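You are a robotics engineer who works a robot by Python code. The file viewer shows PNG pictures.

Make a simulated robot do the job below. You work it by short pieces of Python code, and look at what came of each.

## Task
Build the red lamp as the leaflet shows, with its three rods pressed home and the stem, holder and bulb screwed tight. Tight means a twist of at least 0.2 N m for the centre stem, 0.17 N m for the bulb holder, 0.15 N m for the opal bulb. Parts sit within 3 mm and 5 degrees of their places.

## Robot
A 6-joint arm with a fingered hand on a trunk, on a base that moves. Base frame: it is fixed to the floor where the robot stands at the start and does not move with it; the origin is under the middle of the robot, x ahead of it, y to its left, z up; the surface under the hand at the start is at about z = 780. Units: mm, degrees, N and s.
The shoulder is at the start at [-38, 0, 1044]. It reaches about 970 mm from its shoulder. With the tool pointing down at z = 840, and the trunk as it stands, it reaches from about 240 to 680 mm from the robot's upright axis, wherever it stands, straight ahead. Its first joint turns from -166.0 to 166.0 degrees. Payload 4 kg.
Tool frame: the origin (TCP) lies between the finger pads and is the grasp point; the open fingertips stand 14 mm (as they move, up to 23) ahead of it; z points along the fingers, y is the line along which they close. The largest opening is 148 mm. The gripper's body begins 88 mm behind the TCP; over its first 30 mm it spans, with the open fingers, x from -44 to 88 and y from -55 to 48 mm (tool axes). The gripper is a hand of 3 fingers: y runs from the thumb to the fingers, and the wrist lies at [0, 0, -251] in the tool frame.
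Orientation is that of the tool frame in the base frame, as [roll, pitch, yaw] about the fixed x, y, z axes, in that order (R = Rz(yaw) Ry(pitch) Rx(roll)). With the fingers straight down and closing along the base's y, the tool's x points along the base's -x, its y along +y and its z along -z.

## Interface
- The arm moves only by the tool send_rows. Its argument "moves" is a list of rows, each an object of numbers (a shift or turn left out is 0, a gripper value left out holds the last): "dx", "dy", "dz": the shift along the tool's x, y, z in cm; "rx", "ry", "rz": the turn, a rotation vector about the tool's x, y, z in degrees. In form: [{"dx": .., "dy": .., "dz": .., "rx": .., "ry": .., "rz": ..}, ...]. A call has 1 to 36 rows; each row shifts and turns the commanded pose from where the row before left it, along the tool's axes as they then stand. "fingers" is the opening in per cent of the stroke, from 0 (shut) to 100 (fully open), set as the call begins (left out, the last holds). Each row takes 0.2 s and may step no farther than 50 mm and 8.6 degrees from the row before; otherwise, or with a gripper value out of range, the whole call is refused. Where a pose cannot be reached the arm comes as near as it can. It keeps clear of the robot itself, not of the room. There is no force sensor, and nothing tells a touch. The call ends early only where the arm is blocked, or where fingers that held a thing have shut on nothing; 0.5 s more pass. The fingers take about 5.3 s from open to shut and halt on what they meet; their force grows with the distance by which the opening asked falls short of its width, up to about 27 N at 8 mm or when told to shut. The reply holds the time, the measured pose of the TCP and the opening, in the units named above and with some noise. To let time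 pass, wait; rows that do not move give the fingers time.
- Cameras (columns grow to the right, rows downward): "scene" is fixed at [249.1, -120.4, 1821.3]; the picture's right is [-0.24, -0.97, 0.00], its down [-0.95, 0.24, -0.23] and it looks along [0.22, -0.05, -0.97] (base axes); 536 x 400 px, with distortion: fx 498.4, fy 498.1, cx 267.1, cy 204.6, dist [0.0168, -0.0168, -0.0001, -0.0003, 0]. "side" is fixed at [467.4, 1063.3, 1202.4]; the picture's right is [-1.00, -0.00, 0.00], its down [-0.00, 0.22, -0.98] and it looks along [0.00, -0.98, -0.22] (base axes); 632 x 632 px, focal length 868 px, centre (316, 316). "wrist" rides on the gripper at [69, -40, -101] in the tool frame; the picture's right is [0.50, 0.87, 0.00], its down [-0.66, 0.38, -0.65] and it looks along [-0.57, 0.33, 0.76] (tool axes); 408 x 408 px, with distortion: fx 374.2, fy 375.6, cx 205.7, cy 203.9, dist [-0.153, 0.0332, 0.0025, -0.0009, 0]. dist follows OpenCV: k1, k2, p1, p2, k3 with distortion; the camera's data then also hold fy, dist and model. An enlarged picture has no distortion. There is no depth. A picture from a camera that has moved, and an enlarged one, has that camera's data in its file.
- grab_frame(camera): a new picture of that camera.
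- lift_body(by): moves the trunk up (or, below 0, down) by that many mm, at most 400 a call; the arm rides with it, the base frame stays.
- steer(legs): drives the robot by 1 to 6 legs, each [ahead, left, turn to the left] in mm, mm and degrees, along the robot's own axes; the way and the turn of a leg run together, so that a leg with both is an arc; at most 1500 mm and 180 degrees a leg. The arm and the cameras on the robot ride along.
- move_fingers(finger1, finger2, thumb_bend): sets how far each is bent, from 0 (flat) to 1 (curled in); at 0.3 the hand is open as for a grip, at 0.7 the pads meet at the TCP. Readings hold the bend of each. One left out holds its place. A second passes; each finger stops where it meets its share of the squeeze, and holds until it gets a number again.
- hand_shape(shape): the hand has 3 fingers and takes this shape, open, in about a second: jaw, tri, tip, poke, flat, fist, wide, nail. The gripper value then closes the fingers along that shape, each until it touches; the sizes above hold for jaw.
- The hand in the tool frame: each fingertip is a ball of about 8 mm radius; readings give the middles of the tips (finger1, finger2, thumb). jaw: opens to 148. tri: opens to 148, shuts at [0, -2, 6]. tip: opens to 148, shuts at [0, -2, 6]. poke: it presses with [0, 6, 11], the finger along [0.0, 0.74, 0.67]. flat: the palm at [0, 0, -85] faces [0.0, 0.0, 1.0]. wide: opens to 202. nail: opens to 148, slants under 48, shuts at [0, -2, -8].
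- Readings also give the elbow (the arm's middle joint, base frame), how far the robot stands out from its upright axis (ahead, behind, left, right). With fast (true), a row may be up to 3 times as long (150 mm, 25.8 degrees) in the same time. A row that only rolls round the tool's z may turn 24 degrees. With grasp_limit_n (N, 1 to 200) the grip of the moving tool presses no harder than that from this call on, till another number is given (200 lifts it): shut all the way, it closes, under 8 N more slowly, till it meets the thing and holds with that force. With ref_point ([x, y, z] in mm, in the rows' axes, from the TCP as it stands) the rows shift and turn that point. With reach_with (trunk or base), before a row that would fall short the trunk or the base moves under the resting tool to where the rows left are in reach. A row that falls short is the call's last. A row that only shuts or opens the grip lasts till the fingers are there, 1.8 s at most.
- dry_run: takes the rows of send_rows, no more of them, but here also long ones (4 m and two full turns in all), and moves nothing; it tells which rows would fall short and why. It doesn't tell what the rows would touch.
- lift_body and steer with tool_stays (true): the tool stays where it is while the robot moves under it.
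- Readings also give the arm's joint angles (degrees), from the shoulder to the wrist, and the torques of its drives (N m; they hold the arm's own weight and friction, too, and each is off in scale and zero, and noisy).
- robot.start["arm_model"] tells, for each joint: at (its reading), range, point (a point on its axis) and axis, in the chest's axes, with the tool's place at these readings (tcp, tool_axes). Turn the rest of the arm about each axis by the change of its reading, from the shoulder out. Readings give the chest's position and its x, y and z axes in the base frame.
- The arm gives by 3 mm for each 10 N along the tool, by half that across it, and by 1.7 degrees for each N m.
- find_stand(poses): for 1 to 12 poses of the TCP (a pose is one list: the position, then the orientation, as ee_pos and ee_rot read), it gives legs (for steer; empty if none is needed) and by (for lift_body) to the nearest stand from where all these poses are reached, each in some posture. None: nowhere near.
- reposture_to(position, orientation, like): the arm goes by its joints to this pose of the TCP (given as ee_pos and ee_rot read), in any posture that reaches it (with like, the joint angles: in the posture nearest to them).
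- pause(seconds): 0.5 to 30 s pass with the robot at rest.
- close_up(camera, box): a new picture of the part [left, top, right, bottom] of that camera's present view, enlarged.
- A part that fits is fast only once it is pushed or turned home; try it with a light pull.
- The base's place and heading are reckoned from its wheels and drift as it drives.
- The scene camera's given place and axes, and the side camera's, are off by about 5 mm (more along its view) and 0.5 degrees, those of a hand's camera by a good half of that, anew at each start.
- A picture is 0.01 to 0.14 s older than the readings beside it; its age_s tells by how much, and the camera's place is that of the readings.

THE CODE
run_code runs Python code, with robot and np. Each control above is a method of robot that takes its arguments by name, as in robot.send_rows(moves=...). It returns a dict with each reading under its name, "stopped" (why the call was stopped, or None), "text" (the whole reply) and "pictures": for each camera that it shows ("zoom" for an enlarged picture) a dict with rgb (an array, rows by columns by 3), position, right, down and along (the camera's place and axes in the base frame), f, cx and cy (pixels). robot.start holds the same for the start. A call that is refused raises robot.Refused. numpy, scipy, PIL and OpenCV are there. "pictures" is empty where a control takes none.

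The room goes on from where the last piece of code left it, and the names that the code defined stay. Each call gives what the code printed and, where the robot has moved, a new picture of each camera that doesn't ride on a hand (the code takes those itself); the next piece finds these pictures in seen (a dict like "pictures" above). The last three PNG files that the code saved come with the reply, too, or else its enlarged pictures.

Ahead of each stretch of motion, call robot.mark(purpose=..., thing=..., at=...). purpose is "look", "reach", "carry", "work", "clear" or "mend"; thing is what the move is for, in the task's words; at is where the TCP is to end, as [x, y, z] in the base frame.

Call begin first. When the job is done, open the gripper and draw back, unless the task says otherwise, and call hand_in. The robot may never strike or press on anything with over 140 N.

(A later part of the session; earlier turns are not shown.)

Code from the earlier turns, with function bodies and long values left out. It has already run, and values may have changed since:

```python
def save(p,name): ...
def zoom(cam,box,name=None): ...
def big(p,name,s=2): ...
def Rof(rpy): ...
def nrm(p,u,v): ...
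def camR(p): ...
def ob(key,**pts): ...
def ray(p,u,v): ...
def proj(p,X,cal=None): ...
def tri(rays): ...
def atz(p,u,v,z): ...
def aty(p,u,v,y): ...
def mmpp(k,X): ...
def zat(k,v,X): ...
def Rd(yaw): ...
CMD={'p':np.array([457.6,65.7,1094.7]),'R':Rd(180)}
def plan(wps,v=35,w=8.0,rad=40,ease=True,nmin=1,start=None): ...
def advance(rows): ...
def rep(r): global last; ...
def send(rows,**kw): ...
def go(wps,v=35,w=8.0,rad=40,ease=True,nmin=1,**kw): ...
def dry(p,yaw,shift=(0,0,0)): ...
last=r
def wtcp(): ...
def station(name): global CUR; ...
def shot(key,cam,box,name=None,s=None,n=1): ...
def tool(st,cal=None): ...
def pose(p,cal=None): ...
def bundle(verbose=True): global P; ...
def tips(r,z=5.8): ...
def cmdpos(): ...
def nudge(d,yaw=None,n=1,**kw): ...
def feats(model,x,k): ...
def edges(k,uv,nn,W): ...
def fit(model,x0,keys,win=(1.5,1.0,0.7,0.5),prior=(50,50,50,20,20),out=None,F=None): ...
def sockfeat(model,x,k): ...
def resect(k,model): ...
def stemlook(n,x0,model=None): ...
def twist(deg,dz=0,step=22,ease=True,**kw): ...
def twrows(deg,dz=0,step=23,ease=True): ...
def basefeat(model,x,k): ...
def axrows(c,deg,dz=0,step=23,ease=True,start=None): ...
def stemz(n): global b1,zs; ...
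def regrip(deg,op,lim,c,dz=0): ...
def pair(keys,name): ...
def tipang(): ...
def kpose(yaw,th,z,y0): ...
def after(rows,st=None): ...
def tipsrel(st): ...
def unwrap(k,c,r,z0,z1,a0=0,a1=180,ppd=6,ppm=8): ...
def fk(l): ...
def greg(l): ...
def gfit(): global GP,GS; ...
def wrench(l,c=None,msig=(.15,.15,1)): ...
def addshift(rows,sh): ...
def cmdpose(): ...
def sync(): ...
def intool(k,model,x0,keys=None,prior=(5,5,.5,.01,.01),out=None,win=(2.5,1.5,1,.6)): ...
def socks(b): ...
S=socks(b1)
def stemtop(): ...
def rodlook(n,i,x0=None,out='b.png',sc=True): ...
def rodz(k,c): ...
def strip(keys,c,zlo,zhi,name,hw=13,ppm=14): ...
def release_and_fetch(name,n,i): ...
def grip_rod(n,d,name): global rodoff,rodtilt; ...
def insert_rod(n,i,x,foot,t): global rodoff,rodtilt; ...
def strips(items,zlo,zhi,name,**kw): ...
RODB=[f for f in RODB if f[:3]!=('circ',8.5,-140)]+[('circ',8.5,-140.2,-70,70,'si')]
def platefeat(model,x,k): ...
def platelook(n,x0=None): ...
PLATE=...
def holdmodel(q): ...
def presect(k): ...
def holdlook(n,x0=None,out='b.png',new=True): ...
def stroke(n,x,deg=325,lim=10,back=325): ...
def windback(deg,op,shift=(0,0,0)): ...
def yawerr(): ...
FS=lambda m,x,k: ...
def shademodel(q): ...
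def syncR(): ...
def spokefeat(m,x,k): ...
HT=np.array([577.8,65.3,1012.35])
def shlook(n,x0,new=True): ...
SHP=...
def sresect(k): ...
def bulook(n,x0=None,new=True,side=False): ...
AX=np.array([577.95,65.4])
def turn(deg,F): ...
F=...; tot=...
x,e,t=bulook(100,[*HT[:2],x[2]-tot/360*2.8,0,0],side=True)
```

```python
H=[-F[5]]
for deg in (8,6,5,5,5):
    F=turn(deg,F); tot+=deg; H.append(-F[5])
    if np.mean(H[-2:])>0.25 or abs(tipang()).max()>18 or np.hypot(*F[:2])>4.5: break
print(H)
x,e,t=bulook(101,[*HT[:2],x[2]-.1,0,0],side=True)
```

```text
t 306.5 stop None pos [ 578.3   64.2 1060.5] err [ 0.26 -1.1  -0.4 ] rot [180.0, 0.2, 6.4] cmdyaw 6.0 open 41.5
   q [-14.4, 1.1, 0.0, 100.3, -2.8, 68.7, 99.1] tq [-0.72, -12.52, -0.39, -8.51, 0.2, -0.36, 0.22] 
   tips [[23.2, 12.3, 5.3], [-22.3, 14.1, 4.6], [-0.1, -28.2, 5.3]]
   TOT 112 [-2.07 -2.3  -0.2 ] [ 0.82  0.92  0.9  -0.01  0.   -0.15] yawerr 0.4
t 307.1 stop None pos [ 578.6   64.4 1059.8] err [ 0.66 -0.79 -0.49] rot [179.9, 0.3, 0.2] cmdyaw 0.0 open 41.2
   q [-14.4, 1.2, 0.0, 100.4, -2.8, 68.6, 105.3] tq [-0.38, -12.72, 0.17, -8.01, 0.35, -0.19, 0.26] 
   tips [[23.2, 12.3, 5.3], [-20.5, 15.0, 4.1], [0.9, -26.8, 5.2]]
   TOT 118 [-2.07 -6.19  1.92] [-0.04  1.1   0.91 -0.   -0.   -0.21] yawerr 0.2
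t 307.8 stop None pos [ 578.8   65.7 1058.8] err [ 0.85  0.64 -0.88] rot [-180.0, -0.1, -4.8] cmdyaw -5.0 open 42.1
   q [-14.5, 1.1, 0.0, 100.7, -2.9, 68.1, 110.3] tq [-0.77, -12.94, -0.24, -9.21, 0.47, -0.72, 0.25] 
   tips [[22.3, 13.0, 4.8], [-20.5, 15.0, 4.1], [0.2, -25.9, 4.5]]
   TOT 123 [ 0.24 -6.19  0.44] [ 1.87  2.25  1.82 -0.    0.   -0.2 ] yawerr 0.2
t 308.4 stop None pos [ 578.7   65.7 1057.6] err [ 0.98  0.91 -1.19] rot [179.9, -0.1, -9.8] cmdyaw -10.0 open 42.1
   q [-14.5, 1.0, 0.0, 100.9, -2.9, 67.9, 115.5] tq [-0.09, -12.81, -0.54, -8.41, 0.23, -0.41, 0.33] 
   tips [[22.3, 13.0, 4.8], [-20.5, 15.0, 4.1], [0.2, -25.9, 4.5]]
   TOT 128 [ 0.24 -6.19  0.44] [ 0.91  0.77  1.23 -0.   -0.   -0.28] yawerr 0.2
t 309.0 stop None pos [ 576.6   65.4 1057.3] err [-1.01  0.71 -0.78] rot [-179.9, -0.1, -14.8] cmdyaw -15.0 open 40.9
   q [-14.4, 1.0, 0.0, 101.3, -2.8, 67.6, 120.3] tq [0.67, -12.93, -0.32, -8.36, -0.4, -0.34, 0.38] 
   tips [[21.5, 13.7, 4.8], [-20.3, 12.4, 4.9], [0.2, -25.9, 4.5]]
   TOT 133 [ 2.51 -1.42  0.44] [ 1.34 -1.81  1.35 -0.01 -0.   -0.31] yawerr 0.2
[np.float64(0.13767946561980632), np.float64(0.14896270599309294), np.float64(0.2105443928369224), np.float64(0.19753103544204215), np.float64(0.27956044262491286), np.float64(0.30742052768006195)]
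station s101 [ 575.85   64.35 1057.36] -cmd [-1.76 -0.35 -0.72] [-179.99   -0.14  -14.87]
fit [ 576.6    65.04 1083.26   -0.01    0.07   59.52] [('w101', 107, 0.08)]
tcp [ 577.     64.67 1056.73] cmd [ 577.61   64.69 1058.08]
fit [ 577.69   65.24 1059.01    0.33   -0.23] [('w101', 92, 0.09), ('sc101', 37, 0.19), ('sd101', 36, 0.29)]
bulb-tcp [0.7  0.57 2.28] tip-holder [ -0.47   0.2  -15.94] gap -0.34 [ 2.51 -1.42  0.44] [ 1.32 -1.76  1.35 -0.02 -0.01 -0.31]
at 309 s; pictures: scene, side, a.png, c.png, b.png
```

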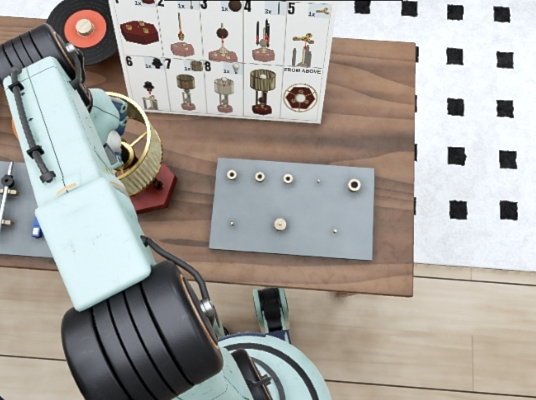

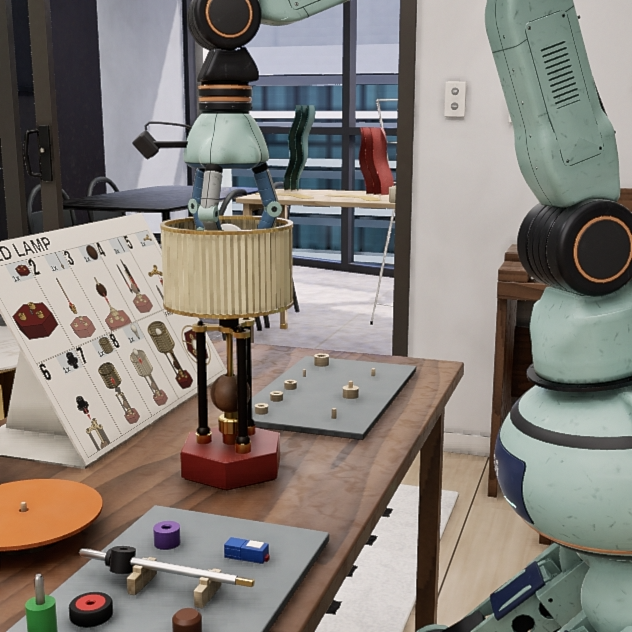

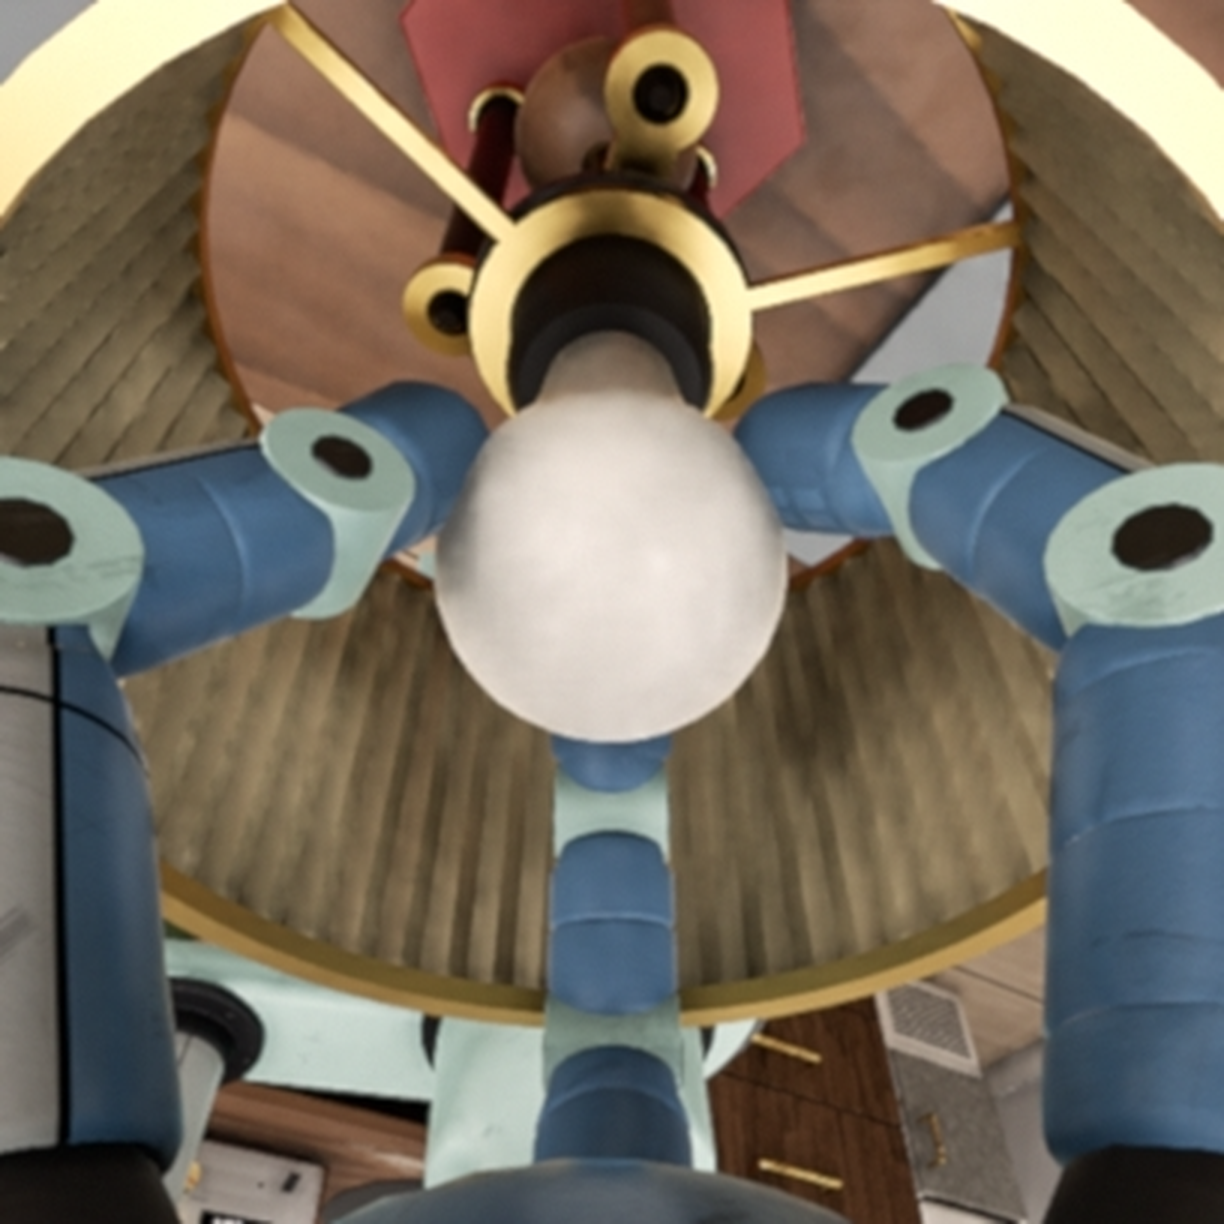

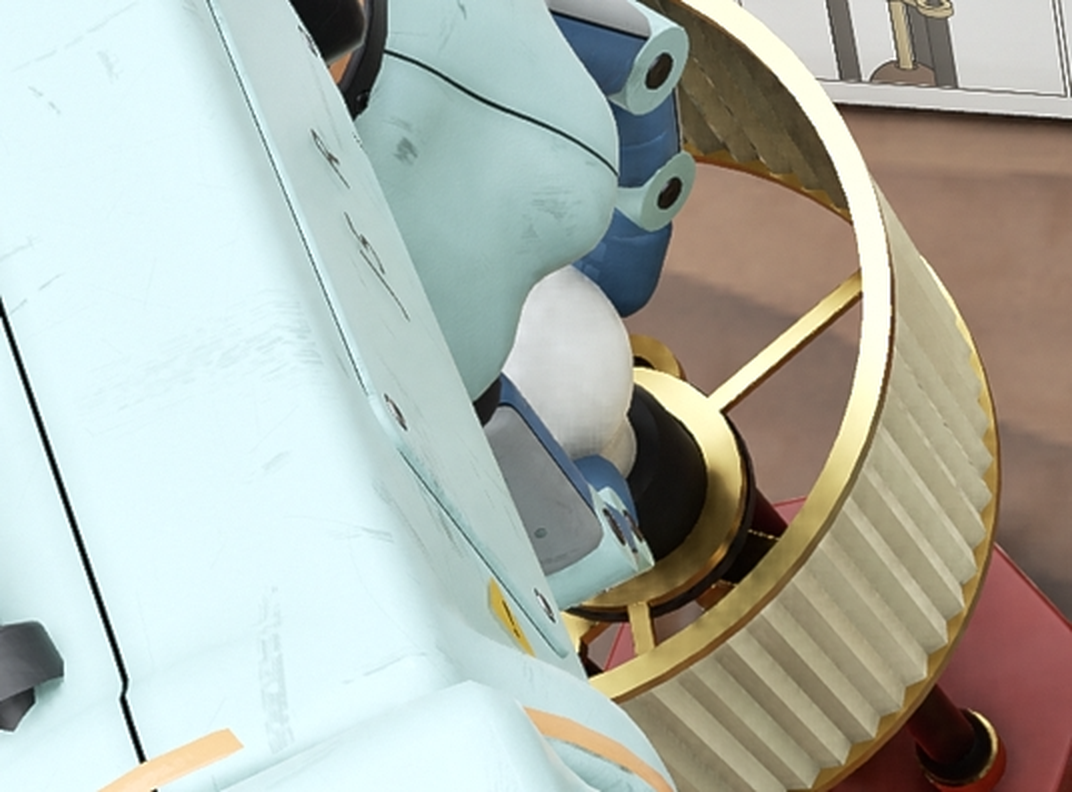

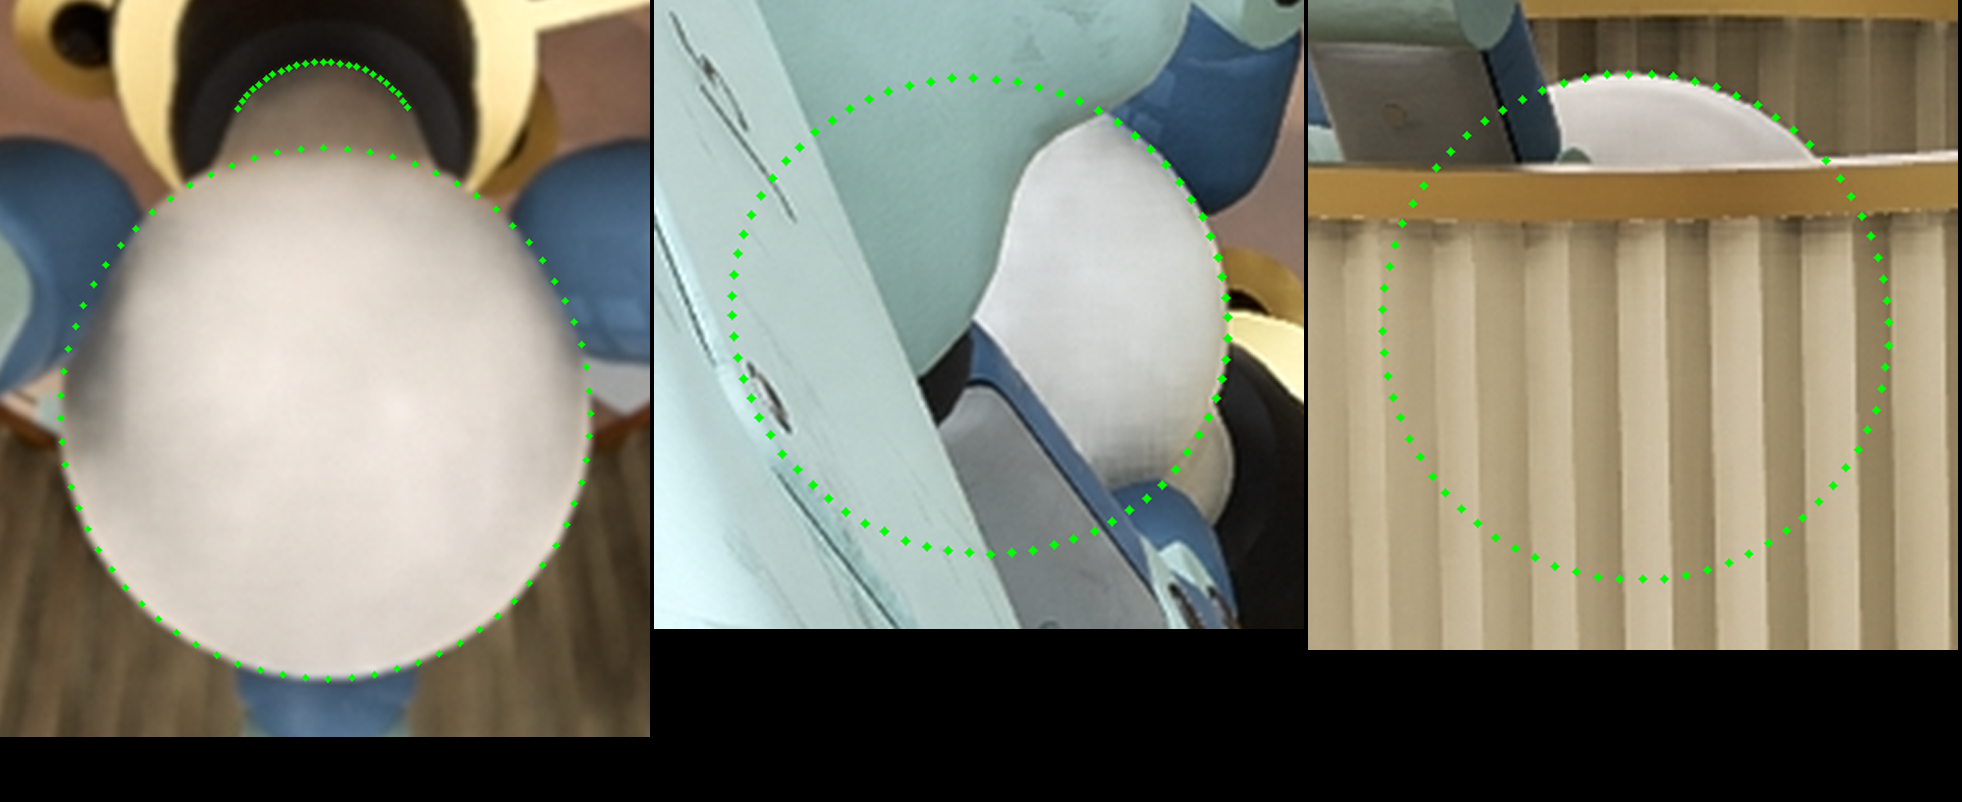

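```python
robot.mark(purpose='clear',thing='opal bulb',at=[520,-130,1150])
send([{'dx':0}],fingers=27)
if last['opening']>51:
    sync()
    go([([577.9,65.4,1064],None),([577.9,65.4,1140],None),([520,-130,1150],None)],v=26,rad=22)
    station('s102'); shot('sdF','side',[90,200,390,500],'a.png',n=2); shot('scF','scene',[40,85,190,220],'c.png',n=2)
    shot('sdF1','side',[140,180,315,355],n=2); shot('sdF2','side',[175,365,280,470],'b.png',n=2); shot('sdF3','side',[175,290,280,395],n=2)
    print('shade',fit(None,SHP,['sdF1','scF'],win=(2,1,.6),prior=(50,50,50,5,5,20),F=spokefeat))
    print('bulb',fit([('sph',22.45,0,'si sc')],[*HT[:2],1059.1,0,0],['sdF1','scF'],win=(2,1,.6),prior=(50,50,50,.1,.1)))
    print('plate',fit([0,120,240],PLATE,['sdF3','scF'],win=(1,.6),prior=(50,50,50,5,5,20),F=platefeat))
    for i in range(3): print('rod',fit([f for f in RODB if f[2]<-20],[*S[i][:2],966.9,0,0],['sdF2','sdF3'],win=(1,.6),prior=(50,.01,50,5,.01))[:3]-S[i])
```

```text
t 310.2 stop None pos [ 578.5   65.  1056.7] err [ 0.89  0.31 -1.38] rot [179.9, -0.1, -15.2] cmdyaw -15.0 open 55.4
   q [-14.3, 1.1, 0.0, 101.0, -2.9, 67.8, 120.7] tq [0.05, -12.15, 0.41, -7.33, -0.04, -0.08, -0.03] 
   tips [[29.9, 16.4, 5.5], [-30.8, 17.2, 6.0], [0.2, -35.2, 5.1]]
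sync [-0.19 -0.54 -0.82]
t 313.3 stop None pos [ 520.9 -128.4 1151. ] err [0.9 1.6 1. ] rot [-179.9, -0.2, -15.1] cmdyaw -15.0 open 55.0
   q [17.5, -9.7, 0.0, 98.5, 3.2, 81.1, 87.7] tq [0.04, -8.35, 0.31, -8.59, -0.02, -0.07, 0.06] 
   tips [[29.9, 16.4, 5.5], [-29.9, 17.9, 6.1], [0.2, -35.2, 5.1]]
station s102 [ 520.16 -128.9  1151.31] -cmd [0.16 1.1  1.31] [-179.98   -0.15  -15.08]
fit [ 577.8    65.26 1082.62    0.02    0.1    59.32] [('sdF1', 99, 0.05), ('scF', 172, 0.12)]
shade [ 577.8    65.26 1082.62    0.02    0.1    59.32]
fit [ 577.92   65.46 1058.96   -0.      0.  ] [('sdF1', 42, 0.11), ('scF', 68, 0.07)]
bulb [ 577.92   65.46 1058.96   -0.      0.  ]
fit [577.42  65.   962.01   0.06   0.08  -0.32] [('sdF3', 146, 0.06), ('scF', 81, 0.16)]
plate [577.42  65.   962.01   0.06   0.08  -0.32]
fit [611.71  64.96 966.64  -0.03   0.  ] [('sdF2', 67, 0.08), ('sdF3', 16, 0.14)]
rod [ -0.05   0.   139.85]
fit [559.97  35.91 966.72  -0.25   0.  ] [('sdF2', 32, 0.08), ('sdF3', 10, 0.07)]
rod [ -0.55  -0.   139.92]
fit [561.22  94.8  966.59   0.09   0.  ] [('sdF2', 69, 0.07), ('sdF3', 12, 0.06)]
rod [  0.23  -0.   139.79]
at 313 s; pictures: scene, side, a.png, c.png, b.png
```

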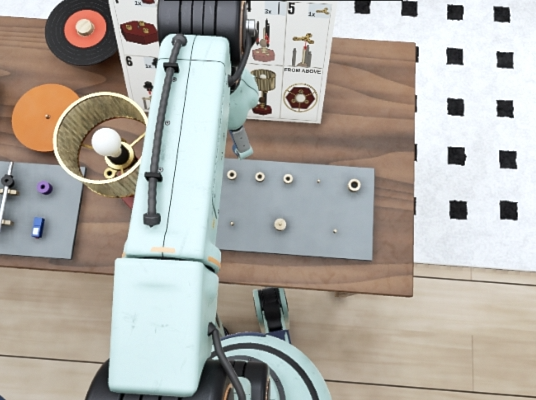

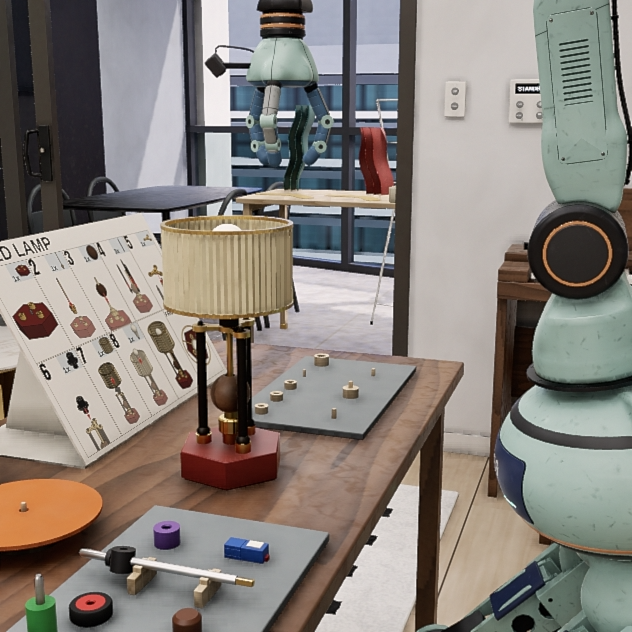

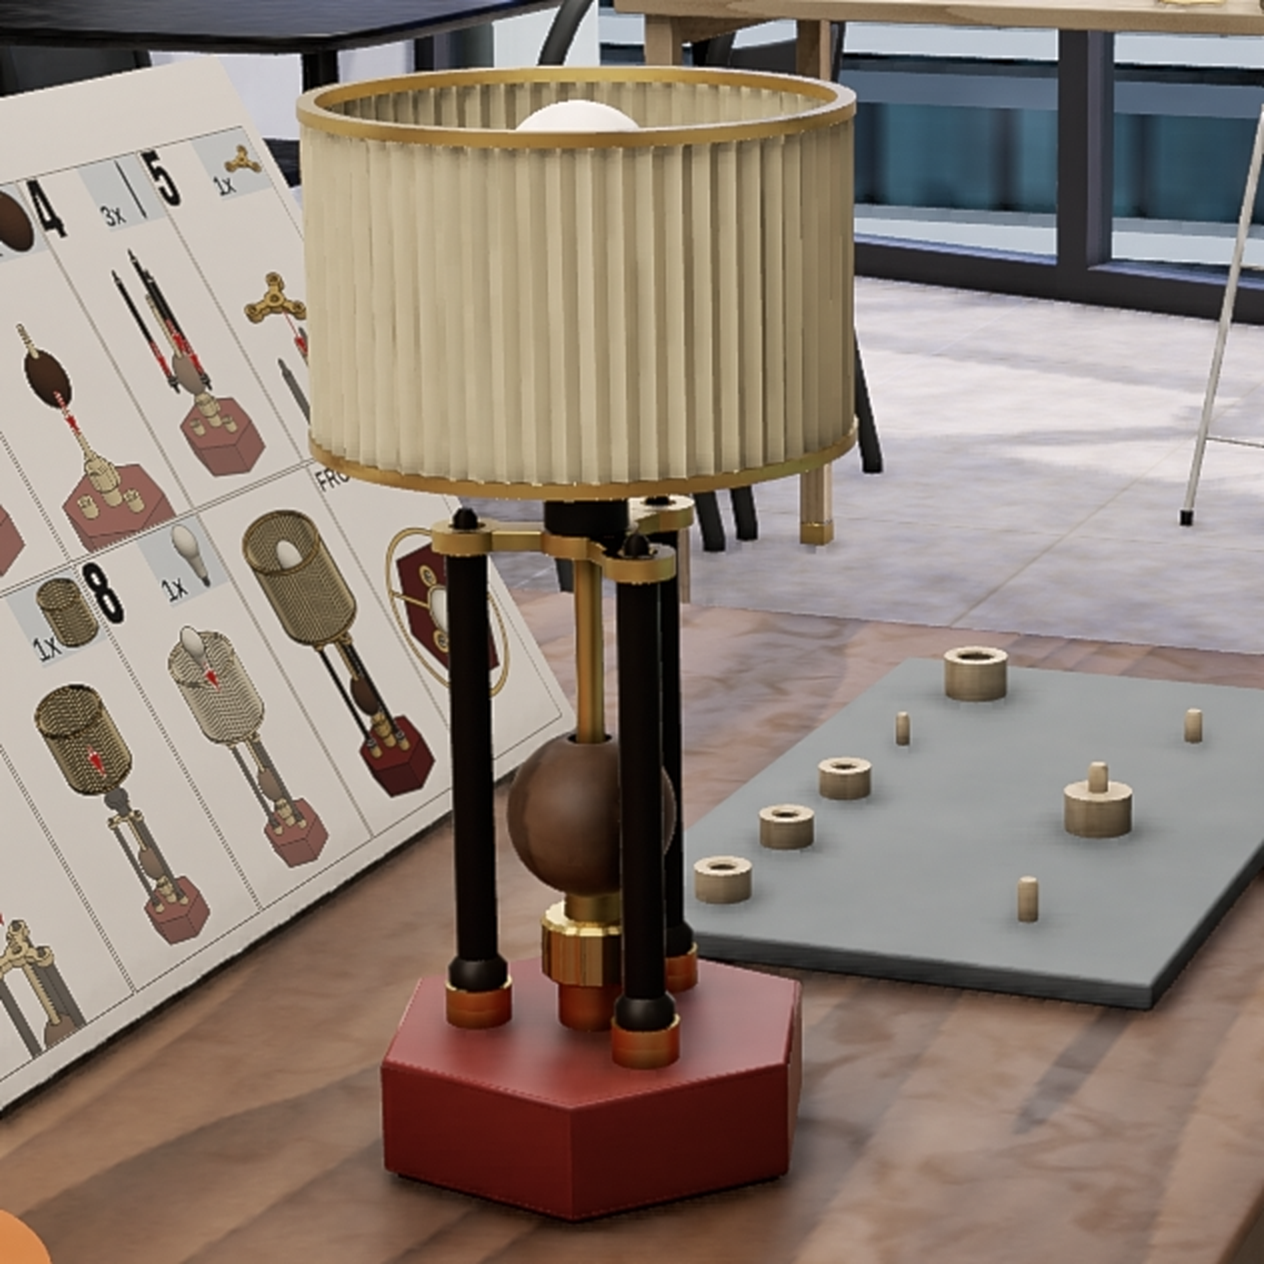

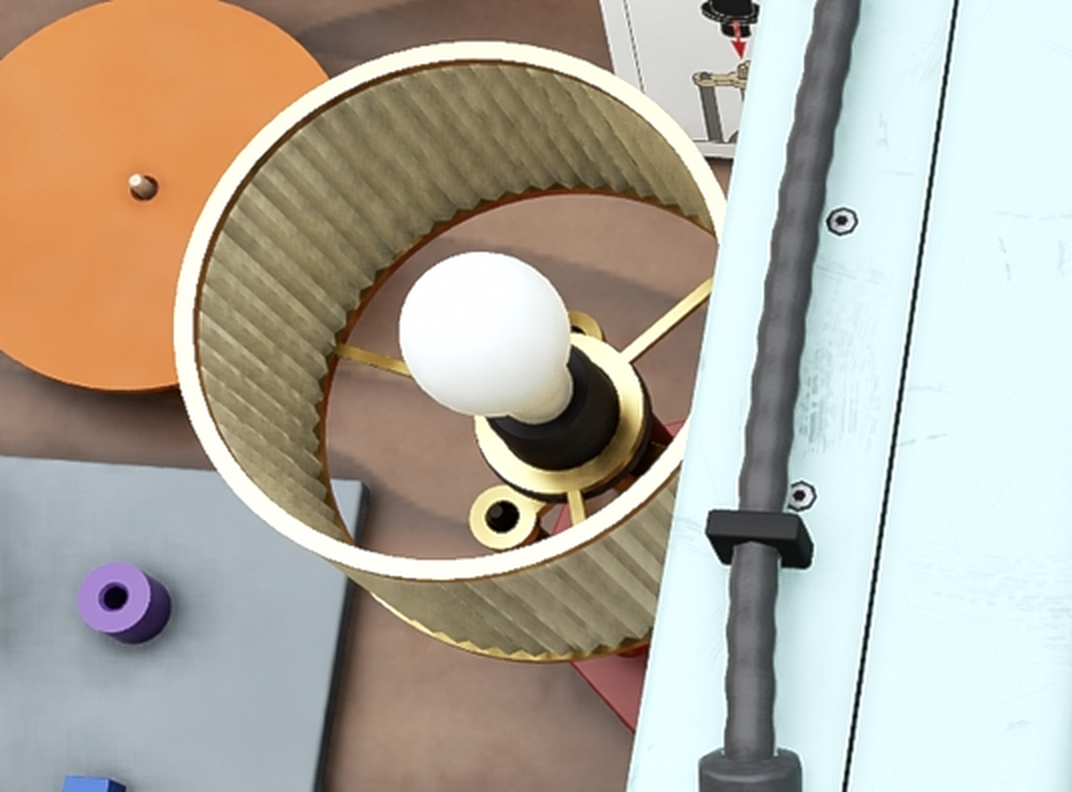

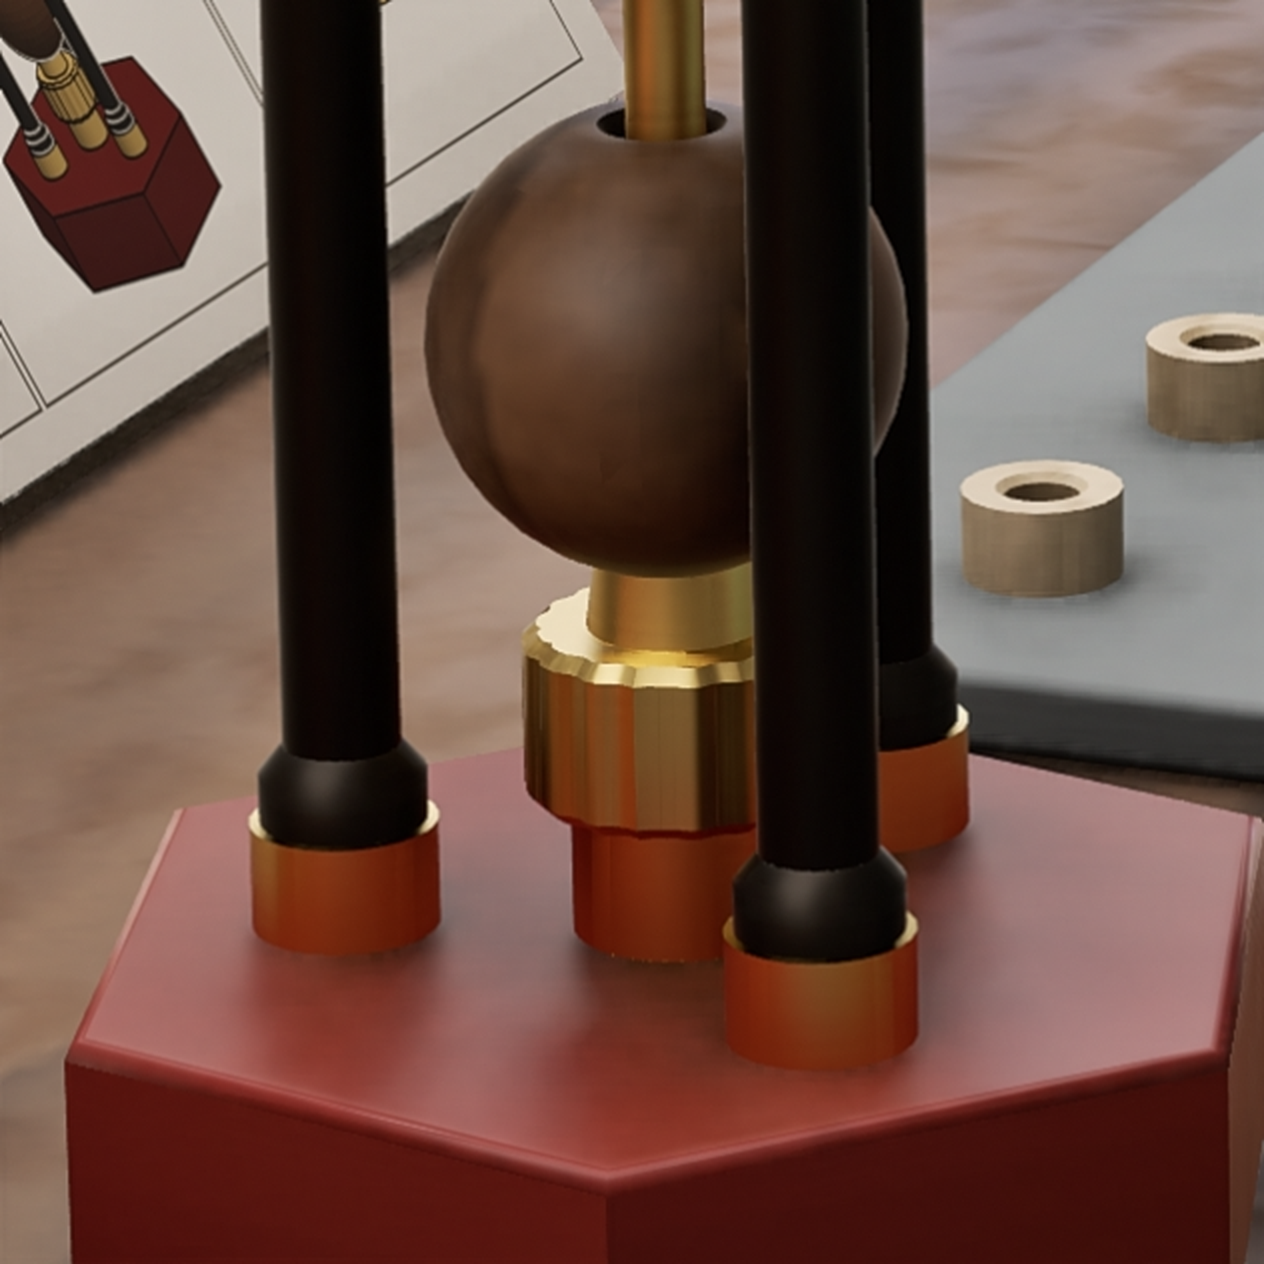

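Request:
hand_in()

```text
Handed in.
```

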